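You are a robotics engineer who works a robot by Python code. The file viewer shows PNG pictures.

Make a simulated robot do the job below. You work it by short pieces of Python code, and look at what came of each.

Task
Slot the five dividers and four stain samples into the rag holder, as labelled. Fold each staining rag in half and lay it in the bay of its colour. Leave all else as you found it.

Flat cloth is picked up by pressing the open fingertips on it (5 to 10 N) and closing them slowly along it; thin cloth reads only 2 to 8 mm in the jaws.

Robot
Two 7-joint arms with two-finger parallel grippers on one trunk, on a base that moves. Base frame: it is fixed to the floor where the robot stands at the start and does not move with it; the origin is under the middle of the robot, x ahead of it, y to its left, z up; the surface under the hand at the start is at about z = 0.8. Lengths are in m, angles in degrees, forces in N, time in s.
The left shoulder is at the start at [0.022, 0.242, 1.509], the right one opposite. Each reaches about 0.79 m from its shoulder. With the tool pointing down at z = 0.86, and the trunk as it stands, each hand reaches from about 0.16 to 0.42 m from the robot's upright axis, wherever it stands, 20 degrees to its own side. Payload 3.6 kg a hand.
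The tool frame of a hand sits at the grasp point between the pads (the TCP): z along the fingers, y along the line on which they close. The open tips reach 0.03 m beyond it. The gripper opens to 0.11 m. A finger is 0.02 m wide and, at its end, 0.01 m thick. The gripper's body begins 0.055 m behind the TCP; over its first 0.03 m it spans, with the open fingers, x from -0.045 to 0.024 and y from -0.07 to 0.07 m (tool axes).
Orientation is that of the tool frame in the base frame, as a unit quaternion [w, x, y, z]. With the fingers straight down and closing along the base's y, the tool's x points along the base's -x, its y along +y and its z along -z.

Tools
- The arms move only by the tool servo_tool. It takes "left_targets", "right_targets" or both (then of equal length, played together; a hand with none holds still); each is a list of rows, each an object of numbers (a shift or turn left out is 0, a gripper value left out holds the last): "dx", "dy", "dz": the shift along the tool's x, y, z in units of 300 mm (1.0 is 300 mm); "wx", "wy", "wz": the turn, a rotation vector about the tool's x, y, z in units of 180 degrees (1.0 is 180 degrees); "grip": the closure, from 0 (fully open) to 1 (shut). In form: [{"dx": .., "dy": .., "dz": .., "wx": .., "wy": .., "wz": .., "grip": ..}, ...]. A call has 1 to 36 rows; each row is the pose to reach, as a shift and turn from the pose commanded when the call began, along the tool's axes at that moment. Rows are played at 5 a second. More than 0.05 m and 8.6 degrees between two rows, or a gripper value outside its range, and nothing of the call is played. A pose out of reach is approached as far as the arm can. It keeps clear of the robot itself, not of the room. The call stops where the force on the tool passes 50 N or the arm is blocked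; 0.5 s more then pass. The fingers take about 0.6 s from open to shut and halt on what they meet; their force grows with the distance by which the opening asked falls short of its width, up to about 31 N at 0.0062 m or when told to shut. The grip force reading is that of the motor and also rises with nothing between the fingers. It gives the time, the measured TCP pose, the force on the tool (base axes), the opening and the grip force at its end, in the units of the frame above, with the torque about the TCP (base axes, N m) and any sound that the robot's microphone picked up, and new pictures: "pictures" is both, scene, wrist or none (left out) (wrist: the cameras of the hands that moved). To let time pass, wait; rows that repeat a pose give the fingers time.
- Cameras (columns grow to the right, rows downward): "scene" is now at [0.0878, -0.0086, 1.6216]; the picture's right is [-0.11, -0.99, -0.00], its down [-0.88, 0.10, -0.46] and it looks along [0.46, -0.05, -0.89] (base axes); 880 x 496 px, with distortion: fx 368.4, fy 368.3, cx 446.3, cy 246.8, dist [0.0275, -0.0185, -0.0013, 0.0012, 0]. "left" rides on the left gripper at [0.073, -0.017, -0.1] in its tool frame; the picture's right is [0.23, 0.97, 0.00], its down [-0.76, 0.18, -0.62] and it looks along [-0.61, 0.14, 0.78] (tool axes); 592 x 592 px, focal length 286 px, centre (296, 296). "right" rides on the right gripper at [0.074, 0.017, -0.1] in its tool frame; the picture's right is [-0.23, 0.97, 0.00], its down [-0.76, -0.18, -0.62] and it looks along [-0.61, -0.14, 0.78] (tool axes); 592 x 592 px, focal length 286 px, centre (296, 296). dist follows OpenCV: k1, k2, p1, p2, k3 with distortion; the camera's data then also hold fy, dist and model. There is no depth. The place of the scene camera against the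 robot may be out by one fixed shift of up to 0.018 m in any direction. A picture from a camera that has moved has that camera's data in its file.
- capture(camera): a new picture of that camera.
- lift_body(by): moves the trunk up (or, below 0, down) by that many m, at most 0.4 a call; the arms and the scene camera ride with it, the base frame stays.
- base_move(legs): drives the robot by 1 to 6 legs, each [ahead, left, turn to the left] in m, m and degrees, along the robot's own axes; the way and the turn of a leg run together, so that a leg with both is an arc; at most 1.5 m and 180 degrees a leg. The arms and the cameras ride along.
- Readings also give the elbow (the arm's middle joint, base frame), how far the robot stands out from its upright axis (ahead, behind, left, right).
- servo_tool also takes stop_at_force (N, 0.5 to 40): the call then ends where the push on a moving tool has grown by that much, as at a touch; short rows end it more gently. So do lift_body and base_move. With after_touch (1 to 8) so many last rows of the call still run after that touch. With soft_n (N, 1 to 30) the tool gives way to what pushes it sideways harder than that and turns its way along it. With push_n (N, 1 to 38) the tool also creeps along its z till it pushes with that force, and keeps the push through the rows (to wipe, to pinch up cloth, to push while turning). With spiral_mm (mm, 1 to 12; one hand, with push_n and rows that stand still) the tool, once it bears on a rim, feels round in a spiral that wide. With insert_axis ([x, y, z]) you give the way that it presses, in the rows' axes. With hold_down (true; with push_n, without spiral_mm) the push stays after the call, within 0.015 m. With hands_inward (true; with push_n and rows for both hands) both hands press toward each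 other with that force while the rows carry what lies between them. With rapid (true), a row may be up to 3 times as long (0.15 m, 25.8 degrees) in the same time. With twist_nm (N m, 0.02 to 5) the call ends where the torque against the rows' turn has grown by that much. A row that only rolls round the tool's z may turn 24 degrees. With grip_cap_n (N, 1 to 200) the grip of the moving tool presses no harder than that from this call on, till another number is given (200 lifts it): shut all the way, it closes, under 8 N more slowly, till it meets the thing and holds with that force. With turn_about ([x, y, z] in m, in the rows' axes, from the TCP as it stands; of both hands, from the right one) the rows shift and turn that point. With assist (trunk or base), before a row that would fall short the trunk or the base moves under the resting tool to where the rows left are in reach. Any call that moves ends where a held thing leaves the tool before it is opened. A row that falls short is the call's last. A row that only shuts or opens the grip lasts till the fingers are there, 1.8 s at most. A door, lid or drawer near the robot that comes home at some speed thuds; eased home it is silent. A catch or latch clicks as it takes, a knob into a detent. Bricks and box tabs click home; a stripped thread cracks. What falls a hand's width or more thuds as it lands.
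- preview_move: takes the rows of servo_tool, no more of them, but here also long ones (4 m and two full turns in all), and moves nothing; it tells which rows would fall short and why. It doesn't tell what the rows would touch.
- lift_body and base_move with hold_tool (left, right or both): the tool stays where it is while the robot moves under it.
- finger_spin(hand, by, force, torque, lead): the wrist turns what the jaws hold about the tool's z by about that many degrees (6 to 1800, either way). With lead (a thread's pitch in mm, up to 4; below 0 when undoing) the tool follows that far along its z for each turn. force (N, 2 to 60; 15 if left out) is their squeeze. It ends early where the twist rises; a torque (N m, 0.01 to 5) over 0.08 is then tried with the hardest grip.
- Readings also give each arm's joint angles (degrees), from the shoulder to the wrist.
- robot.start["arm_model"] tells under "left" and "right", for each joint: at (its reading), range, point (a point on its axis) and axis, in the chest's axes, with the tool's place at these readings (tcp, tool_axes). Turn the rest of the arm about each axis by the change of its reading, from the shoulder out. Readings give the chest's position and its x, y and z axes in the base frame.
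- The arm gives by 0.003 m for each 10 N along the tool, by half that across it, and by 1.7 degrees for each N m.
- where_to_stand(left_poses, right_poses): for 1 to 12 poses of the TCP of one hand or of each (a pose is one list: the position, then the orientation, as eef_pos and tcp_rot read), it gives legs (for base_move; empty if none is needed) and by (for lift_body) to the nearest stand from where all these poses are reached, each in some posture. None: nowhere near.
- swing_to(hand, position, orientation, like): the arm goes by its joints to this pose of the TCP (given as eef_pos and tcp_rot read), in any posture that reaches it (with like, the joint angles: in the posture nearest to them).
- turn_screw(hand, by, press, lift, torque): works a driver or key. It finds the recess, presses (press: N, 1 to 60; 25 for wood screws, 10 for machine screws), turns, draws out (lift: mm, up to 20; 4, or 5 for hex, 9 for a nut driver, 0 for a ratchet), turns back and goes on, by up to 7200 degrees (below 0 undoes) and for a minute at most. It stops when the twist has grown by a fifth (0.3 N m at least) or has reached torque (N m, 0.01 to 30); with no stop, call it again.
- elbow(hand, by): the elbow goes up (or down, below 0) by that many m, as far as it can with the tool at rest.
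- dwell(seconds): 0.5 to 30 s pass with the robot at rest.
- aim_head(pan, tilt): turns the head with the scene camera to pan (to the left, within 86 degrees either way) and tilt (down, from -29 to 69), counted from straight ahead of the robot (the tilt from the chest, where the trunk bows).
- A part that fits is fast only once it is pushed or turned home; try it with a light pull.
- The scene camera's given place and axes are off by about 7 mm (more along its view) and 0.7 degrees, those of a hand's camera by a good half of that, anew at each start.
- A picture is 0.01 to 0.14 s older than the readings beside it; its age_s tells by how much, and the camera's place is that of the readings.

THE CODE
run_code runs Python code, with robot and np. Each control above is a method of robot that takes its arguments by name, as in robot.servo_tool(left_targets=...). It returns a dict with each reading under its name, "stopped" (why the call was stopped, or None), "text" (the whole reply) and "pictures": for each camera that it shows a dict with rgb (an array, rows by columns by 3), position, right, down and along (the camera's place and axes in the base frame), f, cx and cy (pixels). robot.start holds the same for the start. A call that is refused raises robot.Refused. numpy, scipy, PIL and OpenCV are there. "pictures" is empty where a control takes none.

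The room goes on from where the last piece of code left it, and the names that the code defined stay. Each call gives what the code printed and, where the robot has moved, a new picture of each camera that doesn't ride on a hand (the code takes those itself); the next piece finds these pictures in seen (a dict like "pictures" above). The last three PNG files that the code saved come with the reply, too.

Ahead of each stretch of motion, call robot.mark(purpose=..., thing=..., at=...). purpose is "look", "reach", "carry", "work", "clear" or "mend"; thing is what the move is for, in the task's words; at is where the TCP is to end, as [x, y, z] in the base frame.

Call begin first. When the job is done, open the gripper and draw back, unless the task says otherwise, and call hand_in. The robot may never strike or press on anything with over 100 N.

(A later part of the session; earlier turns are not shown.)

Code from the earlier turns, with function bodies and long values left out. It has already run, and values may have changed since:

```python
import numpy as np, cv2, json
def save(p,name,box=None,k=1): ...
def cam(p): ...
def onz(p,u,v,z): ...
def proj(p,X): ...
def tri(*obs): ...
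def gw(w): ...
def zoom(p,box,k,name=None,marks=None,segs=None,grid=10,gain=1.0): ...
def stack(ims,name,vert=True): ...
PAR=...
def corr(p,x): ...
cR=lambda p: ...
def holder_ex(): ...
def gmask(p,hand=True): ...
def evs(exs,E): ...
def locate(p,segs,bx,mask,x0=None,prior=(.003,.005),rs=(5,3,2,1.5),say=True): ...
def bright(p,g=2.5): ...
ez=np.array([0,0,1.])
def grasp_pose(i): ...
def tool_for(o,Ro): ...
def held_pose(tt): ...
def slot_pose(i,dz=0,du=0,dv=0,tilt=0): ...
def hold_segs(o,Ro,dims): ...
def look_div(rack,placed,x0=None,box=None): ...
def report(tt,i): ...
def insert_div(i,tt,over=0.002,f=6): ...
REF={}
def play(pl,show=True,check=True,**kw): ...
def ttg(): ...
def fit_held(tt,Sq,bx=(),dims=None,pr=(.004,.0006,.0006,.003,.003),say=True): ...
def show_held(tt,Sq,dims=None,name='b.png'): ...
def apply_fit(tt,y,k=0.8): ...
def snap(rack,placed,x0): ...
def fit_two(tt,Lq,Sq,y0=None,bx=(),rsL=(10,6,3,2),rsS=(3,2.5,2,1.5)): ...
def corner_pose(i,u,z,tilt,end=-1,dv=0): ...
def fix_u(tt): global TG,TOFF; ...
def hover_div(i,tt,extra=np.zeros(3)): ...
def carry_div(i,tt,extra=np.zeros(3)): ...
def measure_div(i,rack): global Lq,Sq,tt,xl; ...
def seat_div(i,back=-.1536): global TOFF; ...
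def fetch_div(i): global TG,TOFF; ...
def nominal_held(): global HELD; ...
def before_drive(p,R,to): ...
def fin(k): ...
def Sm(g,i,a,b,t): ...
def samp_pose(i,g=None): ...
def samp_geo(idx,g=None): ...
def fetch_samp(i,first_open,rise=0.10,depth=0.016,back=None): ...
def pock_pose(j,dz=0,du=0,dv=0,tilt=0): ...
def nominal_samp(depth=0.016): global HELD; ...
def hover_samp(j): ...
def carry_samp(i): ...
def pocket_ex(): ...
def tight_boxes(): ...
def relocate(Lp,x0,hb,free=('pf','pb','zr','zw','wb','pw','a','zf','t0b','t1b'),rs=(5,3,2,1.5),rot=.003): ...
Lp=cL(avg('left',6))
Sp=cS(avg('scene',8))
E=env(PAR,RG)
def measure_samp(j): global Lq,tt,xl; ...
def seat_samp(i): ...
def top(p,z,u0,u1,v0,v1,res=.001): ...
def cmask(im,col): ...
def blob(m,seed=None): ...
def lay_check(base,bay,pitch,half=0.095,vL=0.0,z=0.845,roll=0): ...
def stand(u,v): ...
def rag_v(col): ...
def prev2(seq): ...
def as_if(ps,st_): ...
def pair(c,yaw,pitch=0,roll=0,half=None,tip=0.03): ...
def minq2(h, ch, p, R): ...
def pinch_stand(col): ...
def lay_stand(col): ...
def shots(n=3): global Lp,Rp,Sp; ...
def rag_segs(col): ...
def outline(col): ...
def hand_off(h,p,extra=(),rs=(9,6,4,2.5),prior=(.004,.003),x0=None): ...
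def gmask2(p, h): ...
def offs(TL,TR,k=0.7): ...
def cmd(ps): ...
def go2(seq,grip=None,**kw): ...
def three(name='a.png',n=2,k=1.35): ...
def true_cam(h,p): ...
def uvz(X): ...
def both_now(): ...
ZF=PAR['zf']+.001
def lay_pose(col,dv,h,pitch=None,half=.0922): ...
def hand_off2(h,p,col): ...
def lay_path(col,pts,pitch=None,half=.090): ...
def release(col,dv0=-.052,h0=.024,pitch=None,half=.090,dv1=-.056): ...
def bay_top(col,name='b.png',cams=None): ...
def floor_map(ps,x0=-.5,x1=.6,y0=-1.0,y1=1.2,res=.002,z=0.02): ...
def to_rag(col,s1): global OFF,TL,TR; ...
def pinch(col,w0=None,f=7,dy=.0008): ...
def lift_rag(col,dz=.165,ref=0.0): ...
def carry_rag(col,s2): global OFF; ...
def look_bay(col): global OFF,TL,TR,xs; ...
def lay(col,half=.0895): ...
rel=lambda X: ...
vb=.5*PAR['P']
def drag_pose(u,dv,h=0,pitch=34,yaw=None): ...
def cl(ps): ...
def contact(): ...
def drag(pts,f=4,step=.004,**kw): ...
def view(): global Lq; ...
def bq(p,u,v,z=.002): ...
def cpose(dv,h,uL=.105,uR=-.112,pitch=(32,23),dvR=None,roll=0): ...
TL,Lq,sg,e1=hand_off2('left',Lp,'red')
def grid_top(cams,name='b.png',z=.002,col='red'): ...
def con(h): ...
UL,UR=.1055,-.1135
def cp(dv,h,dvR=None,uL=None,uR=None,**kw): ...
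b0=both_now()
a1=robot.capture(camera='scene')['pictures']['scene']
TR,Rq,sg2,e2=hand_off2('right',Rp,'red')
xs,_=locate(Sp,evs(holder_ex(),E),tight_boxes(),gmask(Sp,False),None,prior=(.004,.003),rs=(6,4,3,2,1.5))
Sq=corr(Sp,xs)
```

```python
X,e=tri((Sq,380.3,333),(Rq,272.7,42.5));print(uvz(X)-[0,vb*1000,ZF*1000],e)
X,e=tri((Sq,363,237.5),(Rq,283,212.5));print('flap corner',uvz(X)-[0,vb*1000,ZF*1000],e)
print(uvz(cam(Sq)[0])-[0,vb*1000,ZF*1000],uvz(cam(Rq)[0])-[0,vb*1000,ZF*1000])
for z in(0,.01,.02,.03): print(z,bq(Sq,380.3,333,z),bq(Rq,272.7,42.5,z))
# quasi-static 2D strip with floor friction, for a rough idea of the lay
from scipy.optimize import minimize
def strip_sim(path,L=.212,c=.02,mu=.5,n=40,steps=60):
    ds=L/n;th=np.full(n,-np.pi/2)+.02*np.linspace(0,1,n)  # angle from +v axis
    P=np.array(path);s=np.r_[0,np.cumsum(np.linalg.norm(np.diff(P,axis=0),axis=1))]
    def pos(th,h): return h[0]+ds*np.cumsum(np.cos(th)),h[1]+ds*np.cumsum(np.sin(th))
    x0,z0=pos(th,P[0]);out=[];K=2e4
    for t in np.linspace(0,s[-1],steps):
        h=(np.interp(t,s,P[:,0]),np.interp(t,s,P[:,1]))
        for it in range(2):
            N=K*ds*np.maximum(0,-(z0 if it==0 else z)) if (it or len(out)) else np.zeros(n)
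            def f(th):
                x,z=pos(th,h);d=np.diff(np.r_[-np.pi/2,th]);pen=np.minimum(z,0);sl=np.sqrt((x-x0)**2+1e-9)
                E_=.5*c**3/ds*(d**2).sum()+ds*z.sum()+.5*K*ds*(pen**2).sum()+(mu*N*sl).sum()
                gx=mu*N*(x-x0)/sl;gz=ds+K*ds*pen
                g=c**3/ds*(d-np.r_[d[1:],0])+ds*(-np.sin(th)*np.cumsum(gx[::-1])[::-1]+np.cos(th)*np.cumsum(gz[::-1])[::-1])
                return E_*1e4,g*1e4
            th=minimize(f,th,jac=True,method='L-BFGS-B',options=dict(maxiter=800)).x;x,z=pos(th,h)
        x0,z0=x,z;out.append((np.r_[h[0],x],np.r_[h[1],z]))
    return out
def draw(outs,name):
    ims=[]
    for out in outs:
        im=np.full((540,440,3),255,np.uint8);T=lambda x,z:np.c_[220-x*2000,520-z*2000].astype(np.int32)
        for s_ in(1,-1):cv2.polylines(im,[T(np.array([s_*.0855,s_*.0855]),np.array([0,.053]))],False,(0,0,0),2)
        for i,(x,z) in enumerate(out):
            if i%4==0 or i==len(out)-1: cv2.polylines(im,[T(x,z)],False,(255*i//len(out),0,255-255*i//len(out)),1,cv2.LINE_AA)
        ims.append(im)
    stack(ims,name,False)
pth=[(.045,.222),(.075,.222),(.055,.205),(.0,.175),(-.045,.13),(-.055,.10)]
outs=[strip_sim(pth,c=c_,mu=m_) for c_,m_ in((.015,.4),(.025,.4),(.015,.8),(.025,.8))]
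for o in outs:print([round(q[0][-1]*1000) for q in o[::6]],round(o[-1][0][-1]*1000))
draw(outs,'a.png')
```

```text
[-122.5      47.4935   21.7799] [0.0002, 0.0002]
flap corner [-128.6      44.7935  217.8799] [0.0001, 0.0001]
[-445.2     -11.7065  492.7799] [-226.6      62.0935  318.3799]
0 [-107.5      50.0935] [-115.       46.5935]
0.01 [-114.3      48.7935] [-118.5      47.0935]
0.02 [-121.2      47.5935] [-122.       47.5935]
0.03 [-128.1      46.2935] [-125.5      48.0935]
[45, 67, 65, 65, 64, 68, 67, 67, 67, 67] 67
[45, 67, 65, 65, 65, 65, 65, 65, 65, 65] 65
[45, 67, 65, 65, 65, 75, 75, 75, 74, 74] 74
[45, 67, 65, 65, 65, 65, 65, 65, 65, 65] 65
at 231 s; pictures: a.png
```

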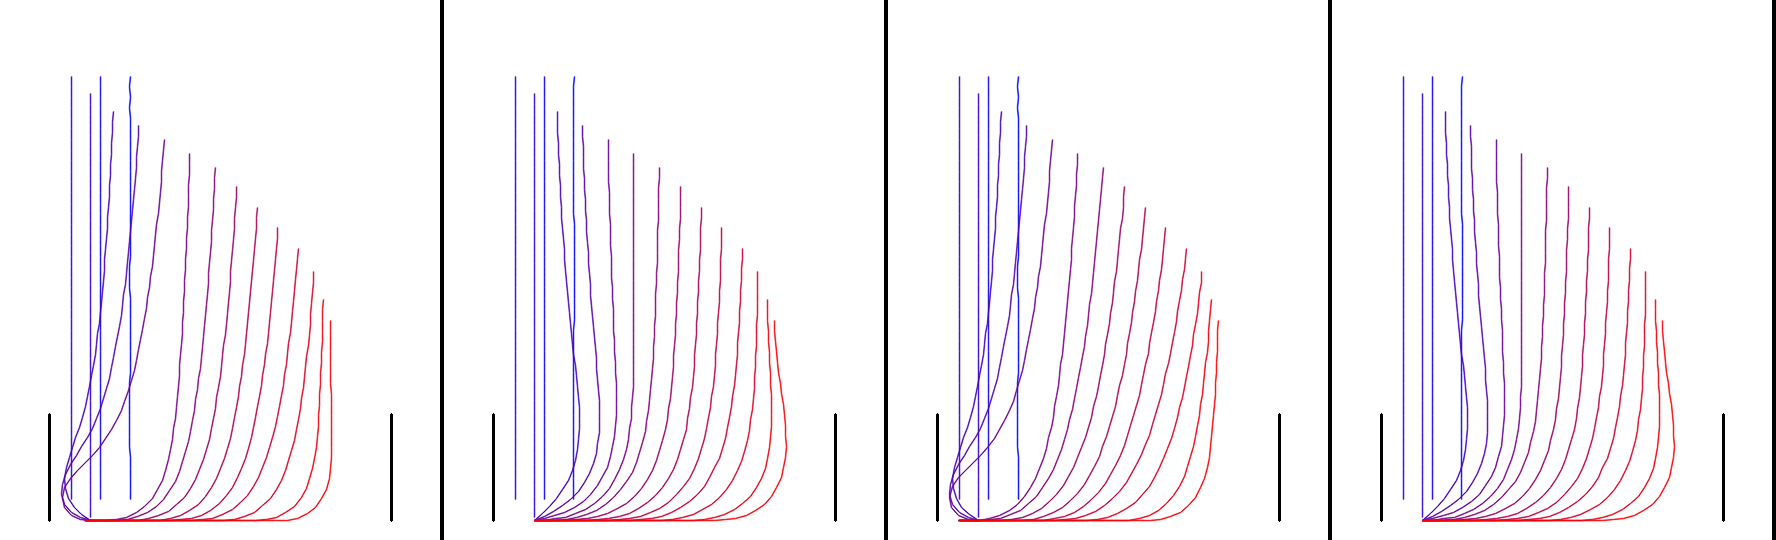

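```python
def sdf(x,z):
    d=z.copy();nx=np.zeros_like(x);nz=np.ones_like(x)
    for cx in(.0916,-.0916):
        qx=np.abs(x-cx)-.004;qz=z-.051;ox=np.maximum(qx,0);oz=np.maximum(qz,0);L_=np.hypot(ox,oz)+1e-12
        ins=(qx<0)&(qz<0);dd=np.where(ins,np.maximum(qx,qz),L_)-.003
        ax=np.where(ins,(qx>qz)*1.,ox/L_)*np.sign(x-cx);az=np.where(ins,(qx<=qz)*1.,oz/L_)
        m=dd<d;d=np.where(m,dd,d);nx=np.where(m,ax,nx);nz=np.where(m,az,nz)
    return d,nx,nz
def strip_sim(path,L=.205,c=.01,mu=.5,n=50,dstep=.002):
    ds=L/n;th=np.full(n,-np.pi/2)
    P=np.array(path);s=np.r_[0,np.cumsum(np.linalg.norm(np.diff(P,axis=0),axis=1))]
    def pos(th,h): return h[0]+ds*np.cumsum(np.cos(th)),h[1]+ds*np.cumsum(np.sin(th))
    x0,z0=pos(th,P[0]);out=[];K=5e3
    for t in np.arange(0,s[-1]+dstep,dstep):
        h=(np.interp(t,s,P[:,0]),np.interp(t,s,P[:,1]));x,z=x0,z0
        for it in range(2):
            d_,nx0,nz0=sdf(x,z);N=K*ds*np.maximum(0,-d_)
            def f(th):
                x,z=pos(th,h);d=np.diff(np.r_[-np.pi/2,th]);dd,nx,nz=sdf(x,z);pen=np.minimum(dd,0);tt=(x-x0)*nz0-(z-z0)*nx0;sl=np.sqrt(tt**2+1e-9);vis=20*ds
                E_=.5*c**3/ds*(d**2).sum()+ds*z.sum()+.5*K*ds*(pen**2).sum()+(mu*N*sl).sum()+.5*vis*(((x-x0)**2+(z-z0)**2)).sum()
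                gx=mu*N*tt/sl*nz0+K*ds*pen*nx+vis*(x-x0);gz=ds+K*ds*pen*nz-mu*N*tt/sl*nx0+vis*(z-z0)
                g=c**3/ds*(d-np.r_[d[1:],0])+ds*(-np.sin(th)*np.cumsum(gx[::-1])[::-1]+np.cos(th)*np.cumsum(gz[::-1])[::-1])
                return E_*1e4,g*1e4
            th=minimize(f,th,jac=True,method='L-BFGS-B',options=dict(maxiter=250)).x;x,z=pos(th,h)
        x0,z0=x,z;out.append((np.r_[h[0],x],np.r_[h[1],z]))
    return out
def draw(outs,name,ev=6):
    ims=[]
    for out in outs:
        im=np.full((540,520,3),255,np.uint8);T=lambda x,z:np.c_[280-x*2000,520-z*2000].astype(np.int32)
        for s_ in(1,-1):cv2.polylines(im,[T(s_*np.array([.0855,.0855,.098,.098]),np.array([0,.053,.053,0]))],False,(0,0,0),2)
        for i,(x,z) in enumerate(out):
            if i%ev==0 or i==len(out)-1: cv2.polylines(im,[T(x,z)],False,(255*i//len(out),0,255-255*i//len(out)),1,cv2.LINE_AA)
        ims.append(im)
    stack(ims,name,False)
pth=[(.113,.232),(.07,.212),(.02,.175),(-.03,.15),(-.065,.135)]
import time;t0=time.time()
outs=[strip_sim(pth,c=c_,mu=m_) for c_,m_ in((.008,.4),(.015,.4),(.01,.9))]
print(time.time()-t0)
for o in outs:print([(round(q[0][-1]*1000),round(q[1][-1]*1000)) for q in o[::10]+o[-1:]])
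draw(outs,'a.png')
print(prev2([cp(.05,.262),cp(.113,.262),cp(.113,.228),cp(-.08,.135),cp(-.06,.085),cp(.024,.018)]))
```

```text
1.825761079788208
[(113, 27), (102, 19), (99, 12), (99, 5), (99, 0), (99, 0), (99, 0), (99, 0), (99, 8), (61, 0), (47, 0), (45, 0)]
[(113, 27), (102, 19), (100, 12), (100, 5), (101, 0), (101, -1), (101, 0), (102, 0), (103, 8), (62, 0), (48, 0), (46, 0)]
[(113, 27), (102, 19), (99, 12), (99, 5), (100, 3), (100, 3), (100, 3), (100, 2), (99, 4), (100, 15), (102, 29), (102, 30)]
right hand would fall short: row 2, 3 (row 2: joint 2 at its end (1 is at the shoulder); short by 0.01 m and 0.0 degrees; another posture of the arm reaches the last pose; with assist the robot looks for a place from which the rows are in reach)
at 231 s; pictures: scene, a.png
```

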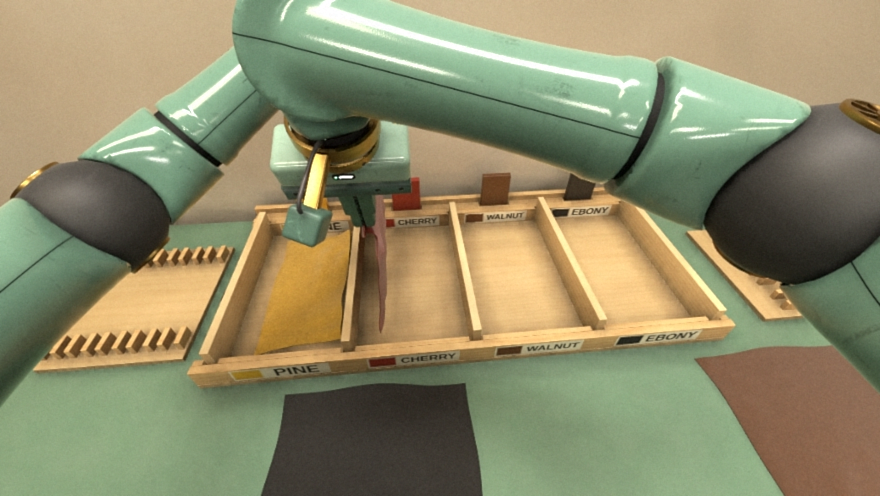

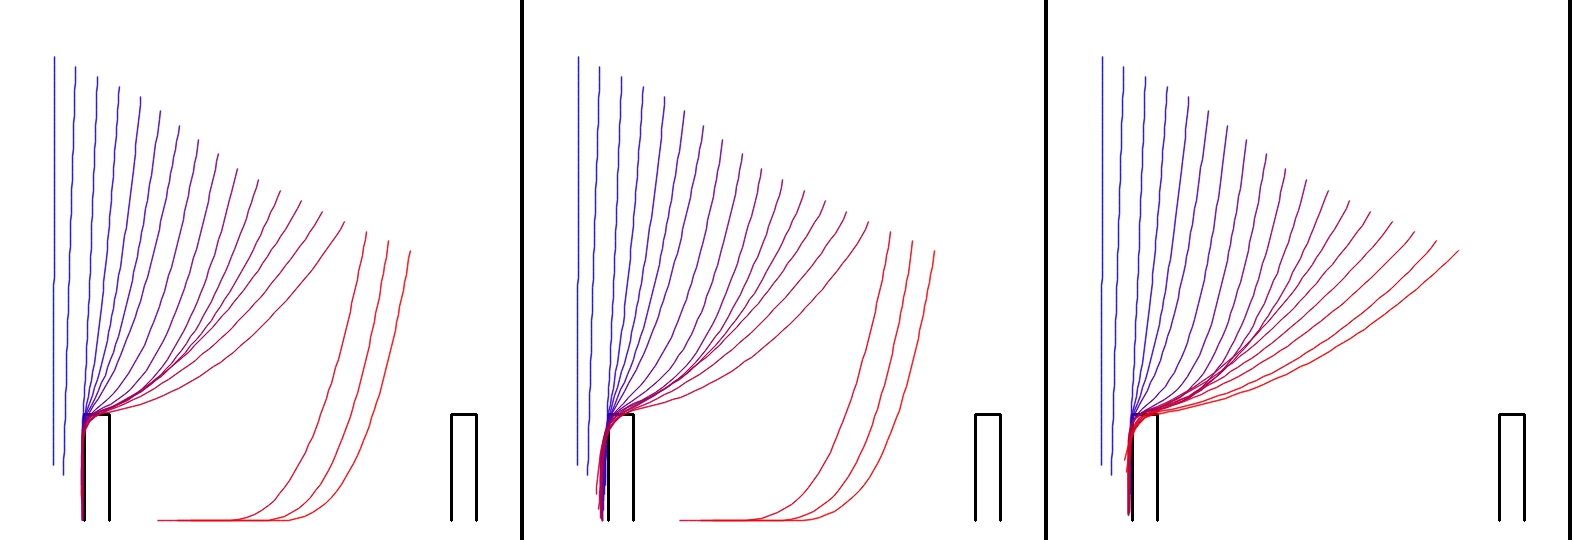

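```python
shots(5);Sq=corr(Sp,xs);TR,Rq,sg2,e2=hand_off2('right',Rp,'red')
def edge_r(p,rows,x0,x1):
    im=p['rgb'].astype(float);rr=(im[...,0]-im[...,1])/(im.sum(2)+1)-(im[...,1]-im[...,2])/(im.sum(2)+1);o=[]
    for y in rows:
        a=rr[y-1:y+2,x0:x1].mean(0);th_=(a.max()+np.median(a[-5:]))/2;k=np.where(a>th_)[0].max()
        if k<len(a)-1:o.append((x0+k+(a[k]-th_)/(a[k]-a[k+1]),y))
    return np.array(o)
eS=edge_r(Sq,range(232,330,4),374,398);eR=edge_r(Rq,range(85,232,3),255,322)
# intersect: for each scene edge point find height where it lands on the right camera's silhouette
for u_,v_ in eS[::2]:
    zs=np.arange(-.02,.08,.001);X=np.array([onz(Sq,u_,v_,PAR['zt']+ZF+z) for z in zs]);q=proj(Rq,X)
    d=q[:,0]-np.interp(q[:,1],eR[:,1],eR[:,0],left=np.nan,right=np.nan)
    k=np.where(d[:-1]*d[1:]<0)[0]
    print(round(u_,1),v_,[(uvz(X[i])-[0,vb*1000,ZF*1000]).round().tolist() for i in k])
stack([zoom(Sq,(340,190,420,350),6,grid=10,marks=eS),zoom(bright(Rq,1.2),(220,20,350,260),4,grid=20,marks=eR)],'a.png',False)
```

```text
n 307 mad 0.18 shift(base) [-1.9  3.8  2.2] rot(base) [ 0.09 -0.06  0.3 ]
right tool off [-1.7  4.4  2.3]
383.7 232.0 []
384.6 240.0 []
385.3 248.0 [[52.0, 41.0, 32.0]]
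385.1 256.0 [[37.0, 42.0, 27.0]]
385.4 264.0 [[25.0, 42.0, 18.0]]
385.5 272.0 [[7.0, 42.0, 16.0]]
385.9 280.0 [[-15.0, 40.0, 20.0]]
385.8 288.0 [[-34.0, 40.0, 21.0]]
384.9 296.0 [[-52.0, 41.0, 22.0]]
384.1 304.0 [[-68.0, 43.0, 21.0]]
384.2 312.0 [[-84.0, 42.0, 22.0]]
383.5 320.0 []
381.9 328.0 []
at 231 s; pictures: a.png
```

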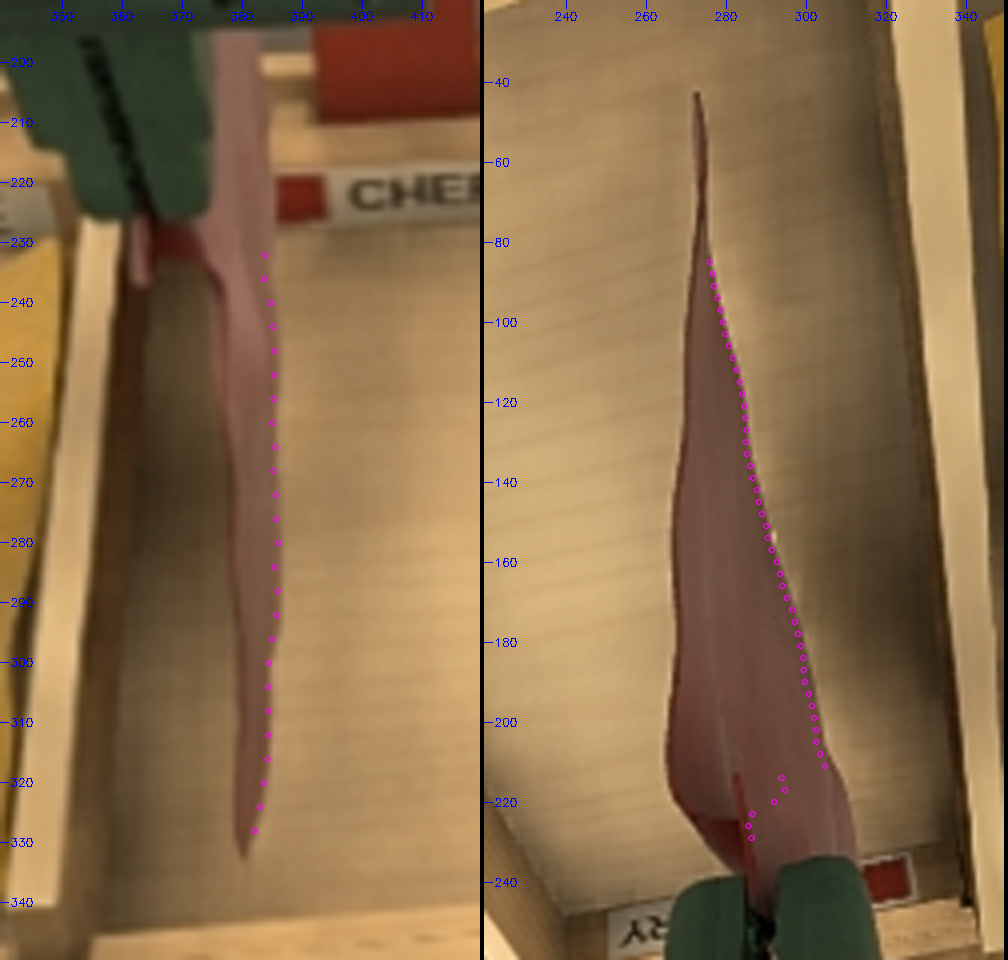

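```python
pth=[(.078,.210),(.066,.203),(.030,.192),(-.005,.168),(-.035,.138),(-.05,.115)]
outs=[strip_sim(pth,c=c_,mu=m_,L=L_) for c_,m_,L_ in((.008,.4,.201),(.015,.4,.206),(.01,.9,.206))]
for o in outs:print([(round(q[0][-1]*1000),round(q[1][-1]*1000)) for q in o[::8]+o[-1:]])
draw(outs,'a.png',4)
print(prev2([cp(d+.003,h) for d,h in pth]+[cp(-.08,.115),cp(.024,.018)]))
```

```text
[(78, 9), (71, 1), (67, 0), (63, 0), (58, 0), (57, 0), (57, 0), (57, 0), (56, 0), (56, 0), (56, 0), (56, 0)]
[(78, 4), (76, -1), (76, -1), (75, -1), (70, -1), (68, 0), (67, 0), (66, 0), (66, 0), (66, 0), (66, 0), (66, 0)]
[(78, 4), (76, -1), (76, -1), (75, 0), (73, 0), (73, 0), (72, 0), (72, 0), (72, 0), (72, 0), (72, 0), (72, 0)]
every row is in reach
at 231 s; pictures: scene, a.png
```

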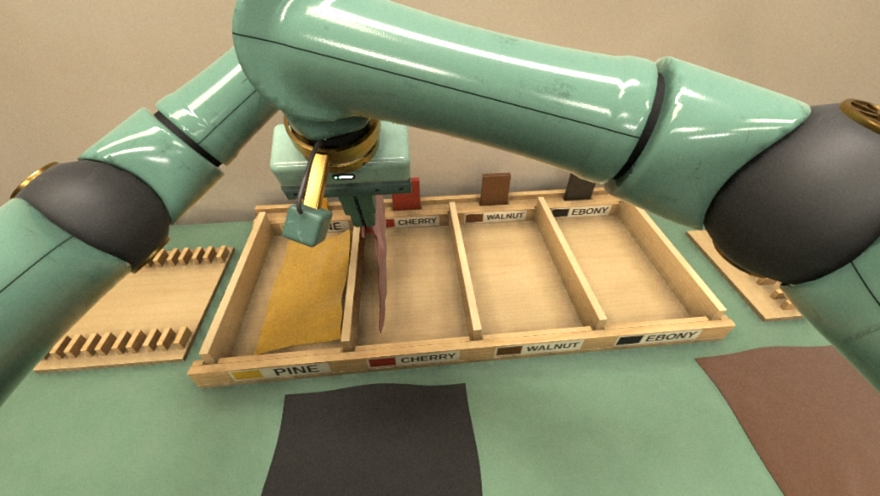

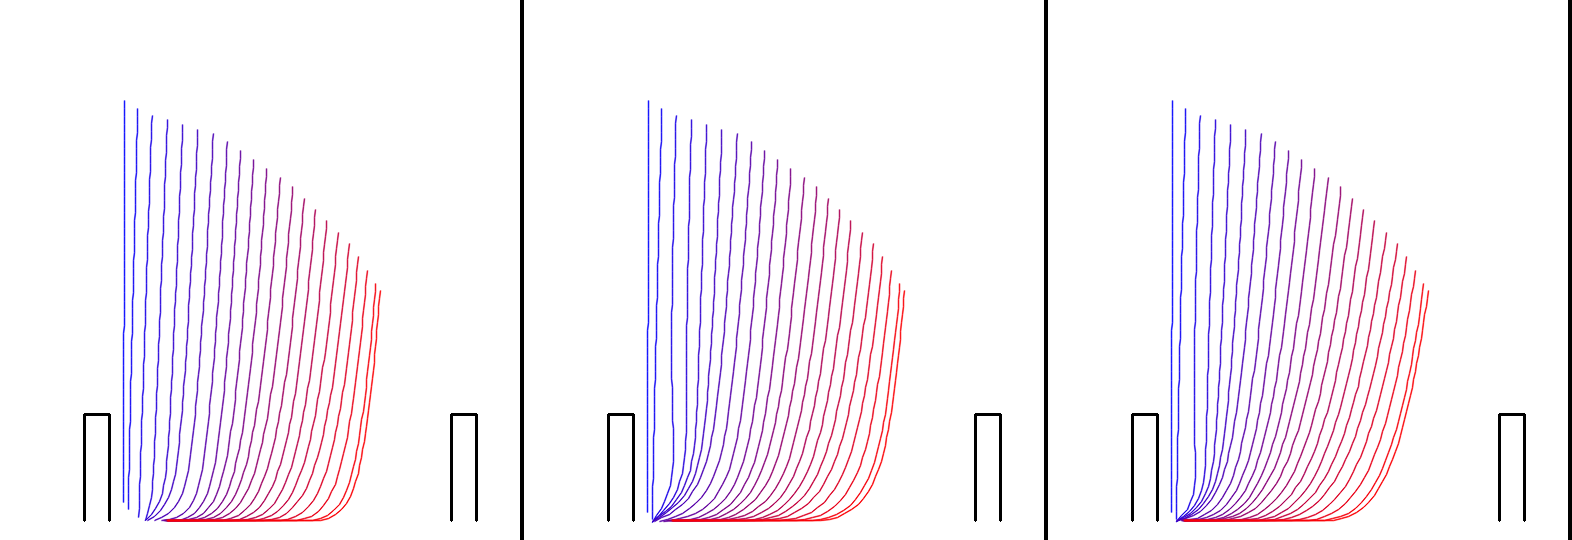

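```python
robot.mark(purpose='mend',thing='red rag, lay its lower half in the CHERRY bay',at=cp(-.035,.138)['left'][0].tolist())
pts=[(.047,.2215),(.052,.2205),(.059,.219),(.066,.217),(.073,.215),(.078,.213),(.080,.211),(.079,.209),(.075,.206),(.068,.203),(.059,.200),(.049,.197),(.038,.193),(.027,.188),(.016,.181),(.005,.173),(-.005,.165),(-.014,.157),(-.022,.149),(-.028,.143),(-.031,.140)]
seq=[cp(*q) for q in pts]
r=play({h:[(*s[h],1.0) for s in seq] for h in('left','right')})
print(con('left'),con('right'))
def view2(col='red'):
    global Sq,Lq,Rq
    shots(2);Sq=corr(Sp,xs);Lq=true_cam('left',Lp);Rq=true_cam('right',Rp)
    stack([zoom(bright(Lp,1.3),(0,0,592,380),1.35,grid=50),zoom(bright(Rp,1.3),(0,0,592,380),1.35,grid=50)],'a.png',False)
    grid_top((Sq,Lq,Rq),col=col)
view2()
```

```text
left p [0.8191, -0.0601, 0.9837] ypr [-2.87 32.3  -0.01] F [-0.2, 0.4, 0.0] T [-0.06, -0.02, -0.03] w 0.0029 gf 4.8 q [83.8, 8.5, -56.1, 54.9, 64.3, -100.8, 80.7] el [0.532, 0.1601, 1.087]
right p [0.6059, -0.0584, 0.9788] ypr [-2.85 22.85 -0.24] F [0.2, -0.7, -0.6] T [0.1, -0.01, 0.05] w 0.0025 gf 6.4 q [95.3, 2.1, -85.3, 87.4, 96.6, -105.1, 103.6] el [0.3958, -0.3089, 1.135]
t 235.7 stopped None base [0.0875, 0.0191, -16.9] chest [0.1455, 0.0024, 1.161] ["left joints allow a turn about the tool's z of: [250.0, -100.0]", "right joints allow a turn about the tool's z of: [70.0, -200.0]"]
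[105.2    -31.2065 140.1799] [-112.9     -30.9065  140.0799]
at 236 s; pictures: scene, a.png, b.png
```

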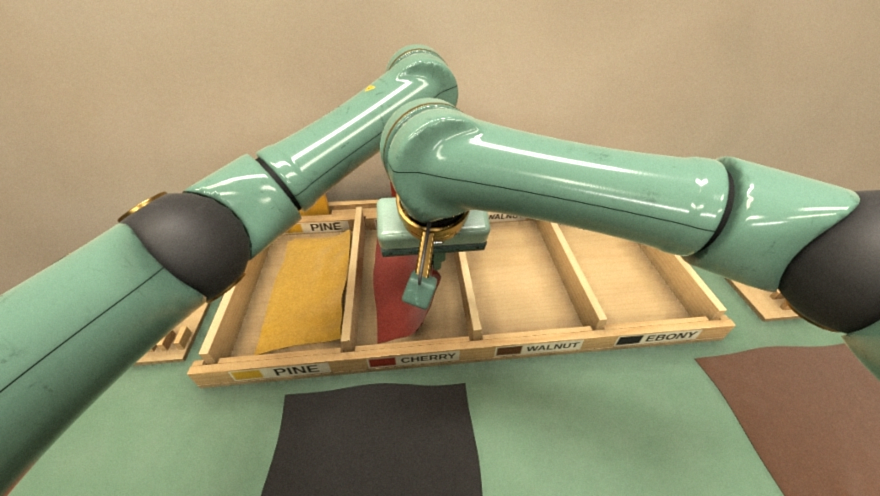

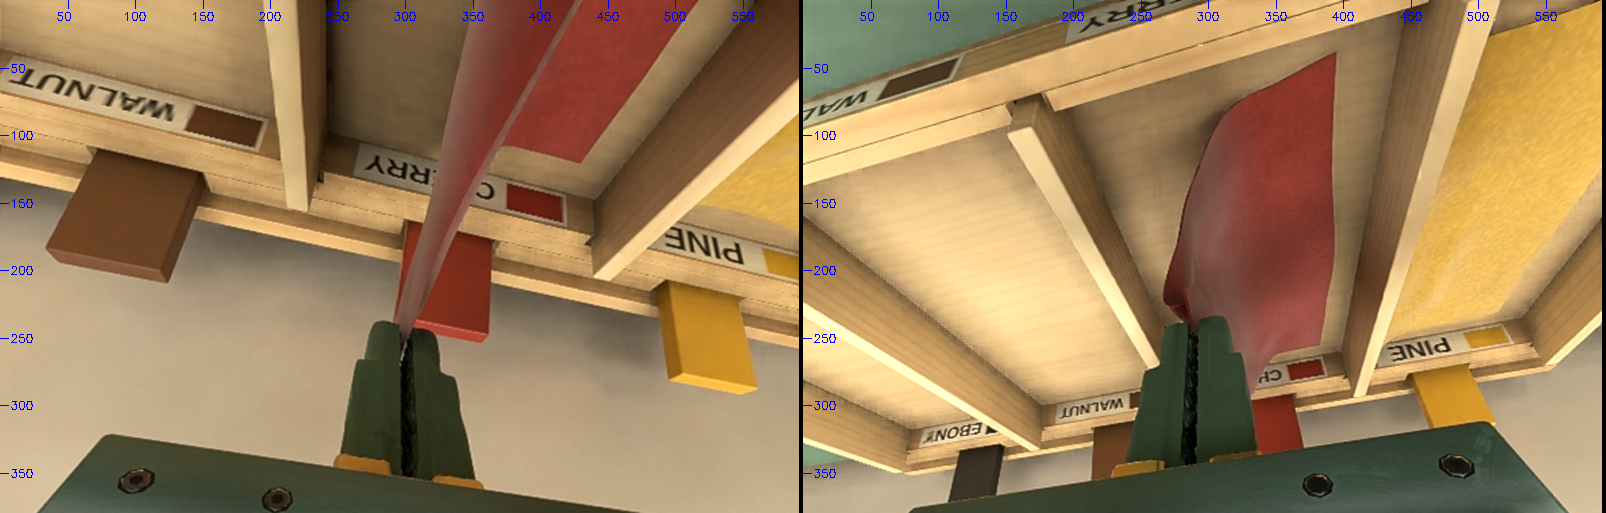

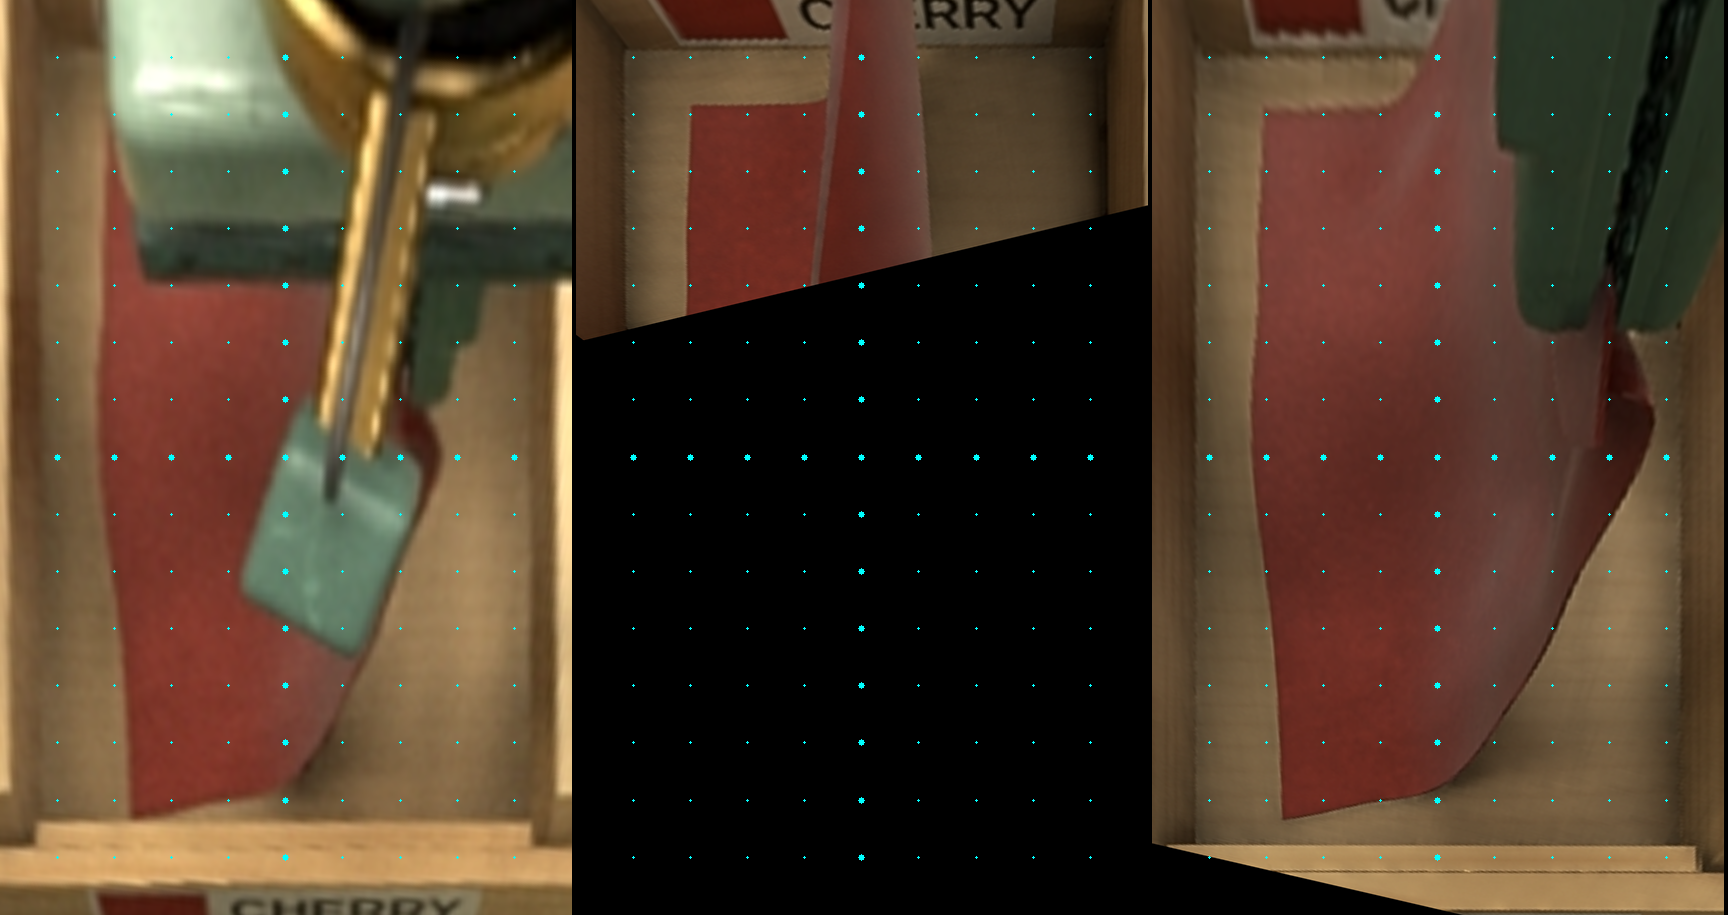

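```python
p1=[(.076,.210),(.064,.203),(.027,.188),(-.005,.165),(-.031,.140)]
ret=[(-.046,.116),(-.052,.092),(-.044,.066),(-.022,.042),(.002,.025),(.018,.015)]
outs=[strip_sim(p1+ret+[(.012,.004)],c=c_,mu=m_,L=.205,n=70) for c_,m_ in((.006,.5),(.010,.5),(.015,.5))]
for o in outs:print('edge',round(o[-1][0][-1]*1000),'crease',[round(q[0].min()*1000) for q in o[-60::6]+o[-1:]],'loop h',round(o[-1][1][5:].max()*1000))
draw([o[60:] for o in outs],'a.png',5)
```

```text
edge 67 crease [-53, -61, -67, -64, -61, -61, -61, -60, -58, -56, -56] loop h 5
edge 68 crease [-55, -62, -68, -69, -67, -60, -59, -57, -55, -53, -53] loop h 8
edge 70 crease [-55, -62, -68, -69, -69, -67, -62, -54, -52, -51, -55] loop h 13
at 236 s; pictures: a.png
```

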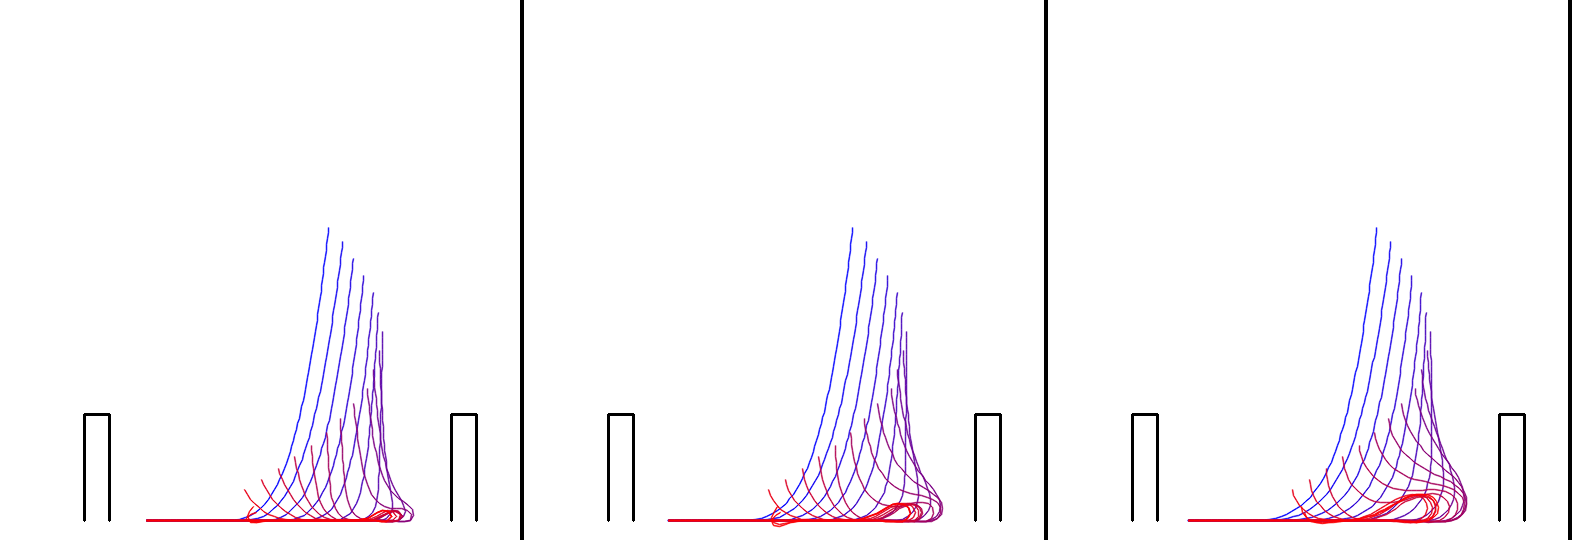

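```python
ret=[(-.046,.116),(-.053,.092),(-.046,.066),(-.025,.042),(-.002,.025),(.0135,.016)]
robot.mark(purpose='mend',thing='red rag, fold the upper half over',at=cp(.016,.016)['left'][0].tolist())
seq=[cp(d+.0025*i/5,h,dvR=d-.0025*i/5) for i,(d,h) in enumerate(ret)]
r=go2(seq,grip=1.0,step=.013,blend=.01)
print(con('left'),con('right'))
view2()
stack([zoom(bright(Lp,1.4),(150,100,450,300),2.6,grid=50),zoom(bright(Rp,1.4),(150,130,450,330),2.6,grid=50)],'c.png',False)
```

```text
left p [0.8224, -0.0131, 0.8594] ypr [-2.52 32.31 -0.46] F [0.1, 0.3, 0.4] T [-0.03, 0.01, -0.03] w 0.0029 gf 5.0 q [72.8, 15.3, -61.6, 56.2, 56.0, -83.0, 76.8] el [0.5192, 0.2011, 1.0309]
right p [0.6071, -0.016, 0.854] ypr [-2.5  23.21 -0.19] F [-0.1, -0.7, 0.0] T [0.09, -0.03, 0.05] w 0.0025 gf 6.0 q [81.2, -5.7, -91.6, 76.2, 77.6, -93.1, 99.2] el [0.389, -0.262, 1.0591]
t 239.0 stopped None base [0.0875, 0.0191, -16.9] chest [0.1455, 0.0026, 1.1614] ["left joints allow a turn about the tool's z of: [250.0, -110.0]", "right joints allow a turn about the tool's z of: [90.0, -200.0]"]
[106.3     15.6935  15.8799] [-113.5      11.5935   15.2799]
at 239 s; pictures: scene, a.png, b.png, c.png
```

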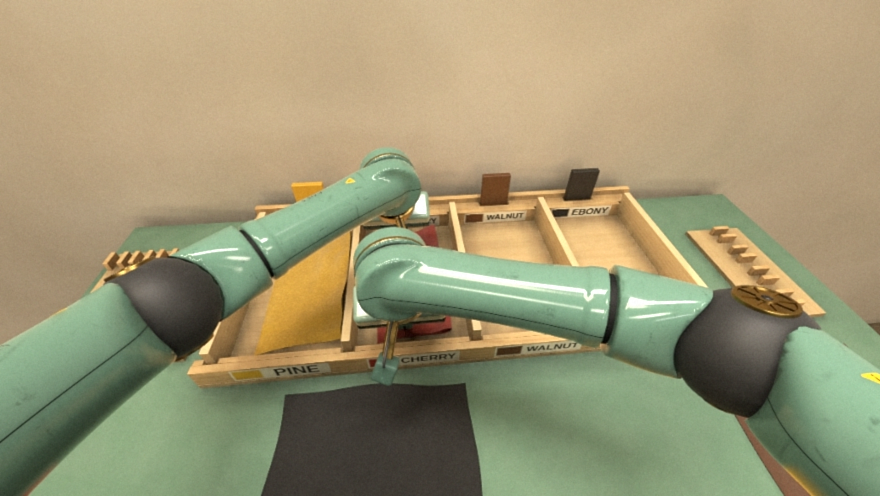

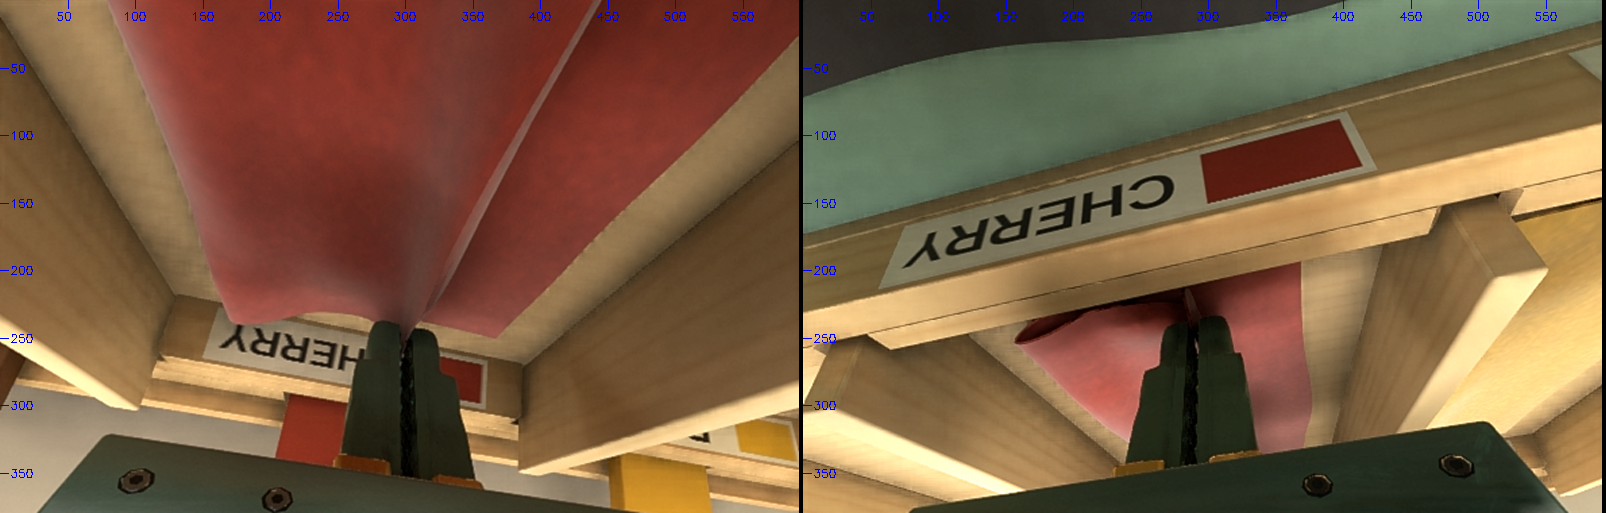

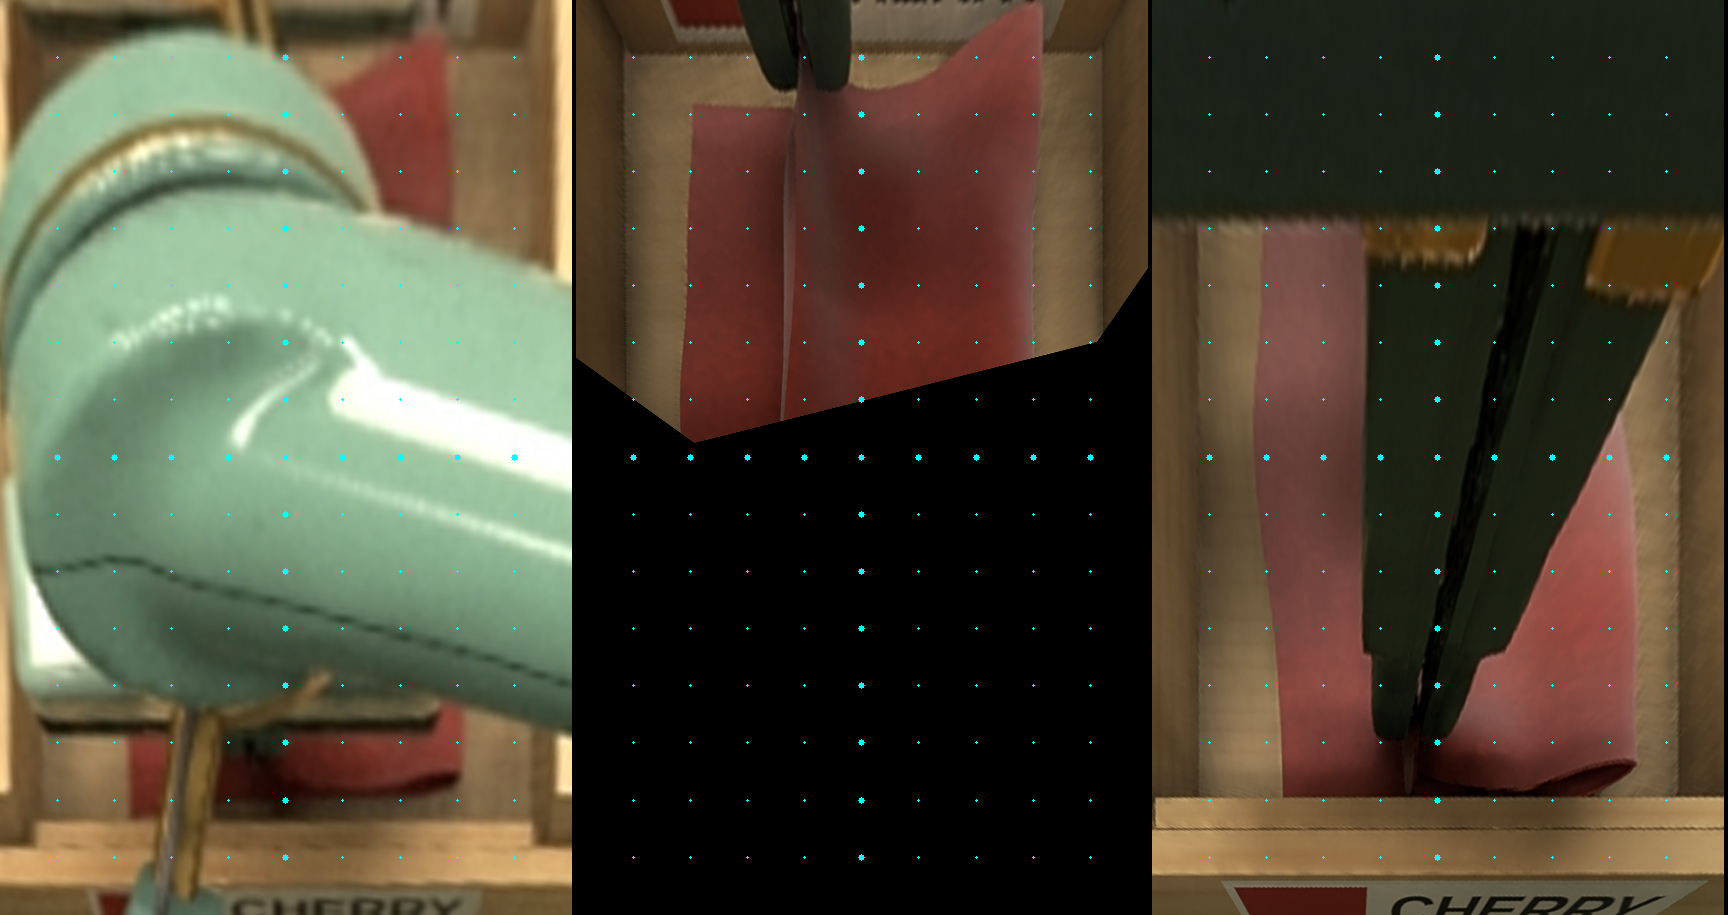

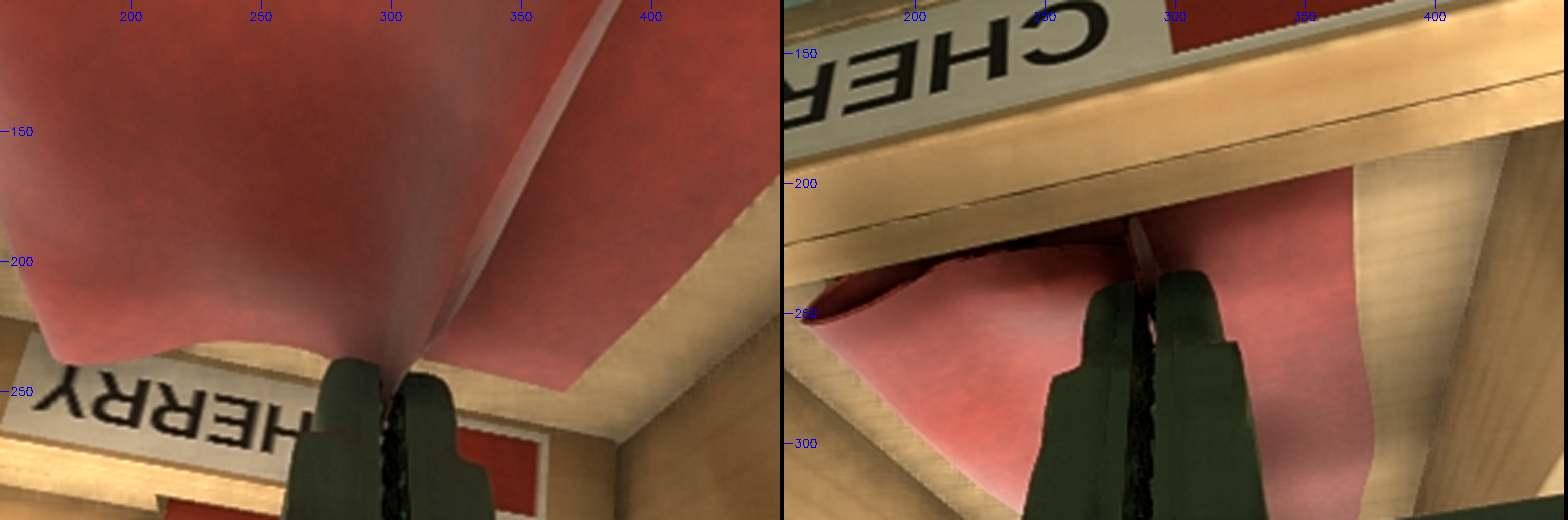

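```python
robot.mark(purpose='mend',thing='red rag, smooth the held hem down and let go',at=cp(.028,.003)['left'][0].tolist())
dL,dR=.0115,.007
pts=[(.0035,.012,1.0),(.001,.007,1.0),(0,.0035,1.0),(0,.002,1.0)]+[((w-.0027)/2,.002,gw(w)) for w in(.012,.018,.024,.030,.036)]+[(.0175,.002,gw(.036)),(.018,.006,gw(.036)),(.018,.018,gw(.036)),(.018,.038,gw(.036)),(.017,.062,gw(.036)),(.016,.082,gw(.036)),(.015,.092,gw(.036))]
seq=[cp(dL+d,h,dvR=dR+d) for d,h,g in pts]
r=play({h:[(*s[h],q[2]) for s,q in zip(seq,pts)] for h in('left','right')})
print(con('left'),con('right'))
view2()
```

```text
left p [0.8227, -0.0024, 0.9362] ypr [-2.42 31.69 -0.15] F [0.0, 0.3, 0.1] T [-0.03, 0.0, -0.03] w 0.0361 gf 0.0 q [78.1, 18.6, -58.4, 63.8, 65.1, -96.5, 80.1] el [0.5322, 0.217, 1.058]
right p [0.6076, -0.0057, 0.931] ypr [-3.06 22.96 -0.08] F [0.2, -0.7, -0.5] T [0.09, 0.0, 0.04] w 0.0363 gf 0.0 q [88.5, -7.0, -86.2, 79.1, 88.3, -103.3, 104.0] el [0.4001, -0.2591, 1.099]
t 242.7 stopped None base [0.0874, 0.0191, -16.9] chest [0.1458, 0.0026, 1.1605] ["left joints allow a turn about the tool's z of: [250.0, -100.0]", "right joints allow a turn about the tool's z of: [70.0, -200.0]"]
[105.7     26.5935  92.5799] [-113.6      21.8935   92.2799]
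at 243 s; pictures: scene, a.png, b.png
```

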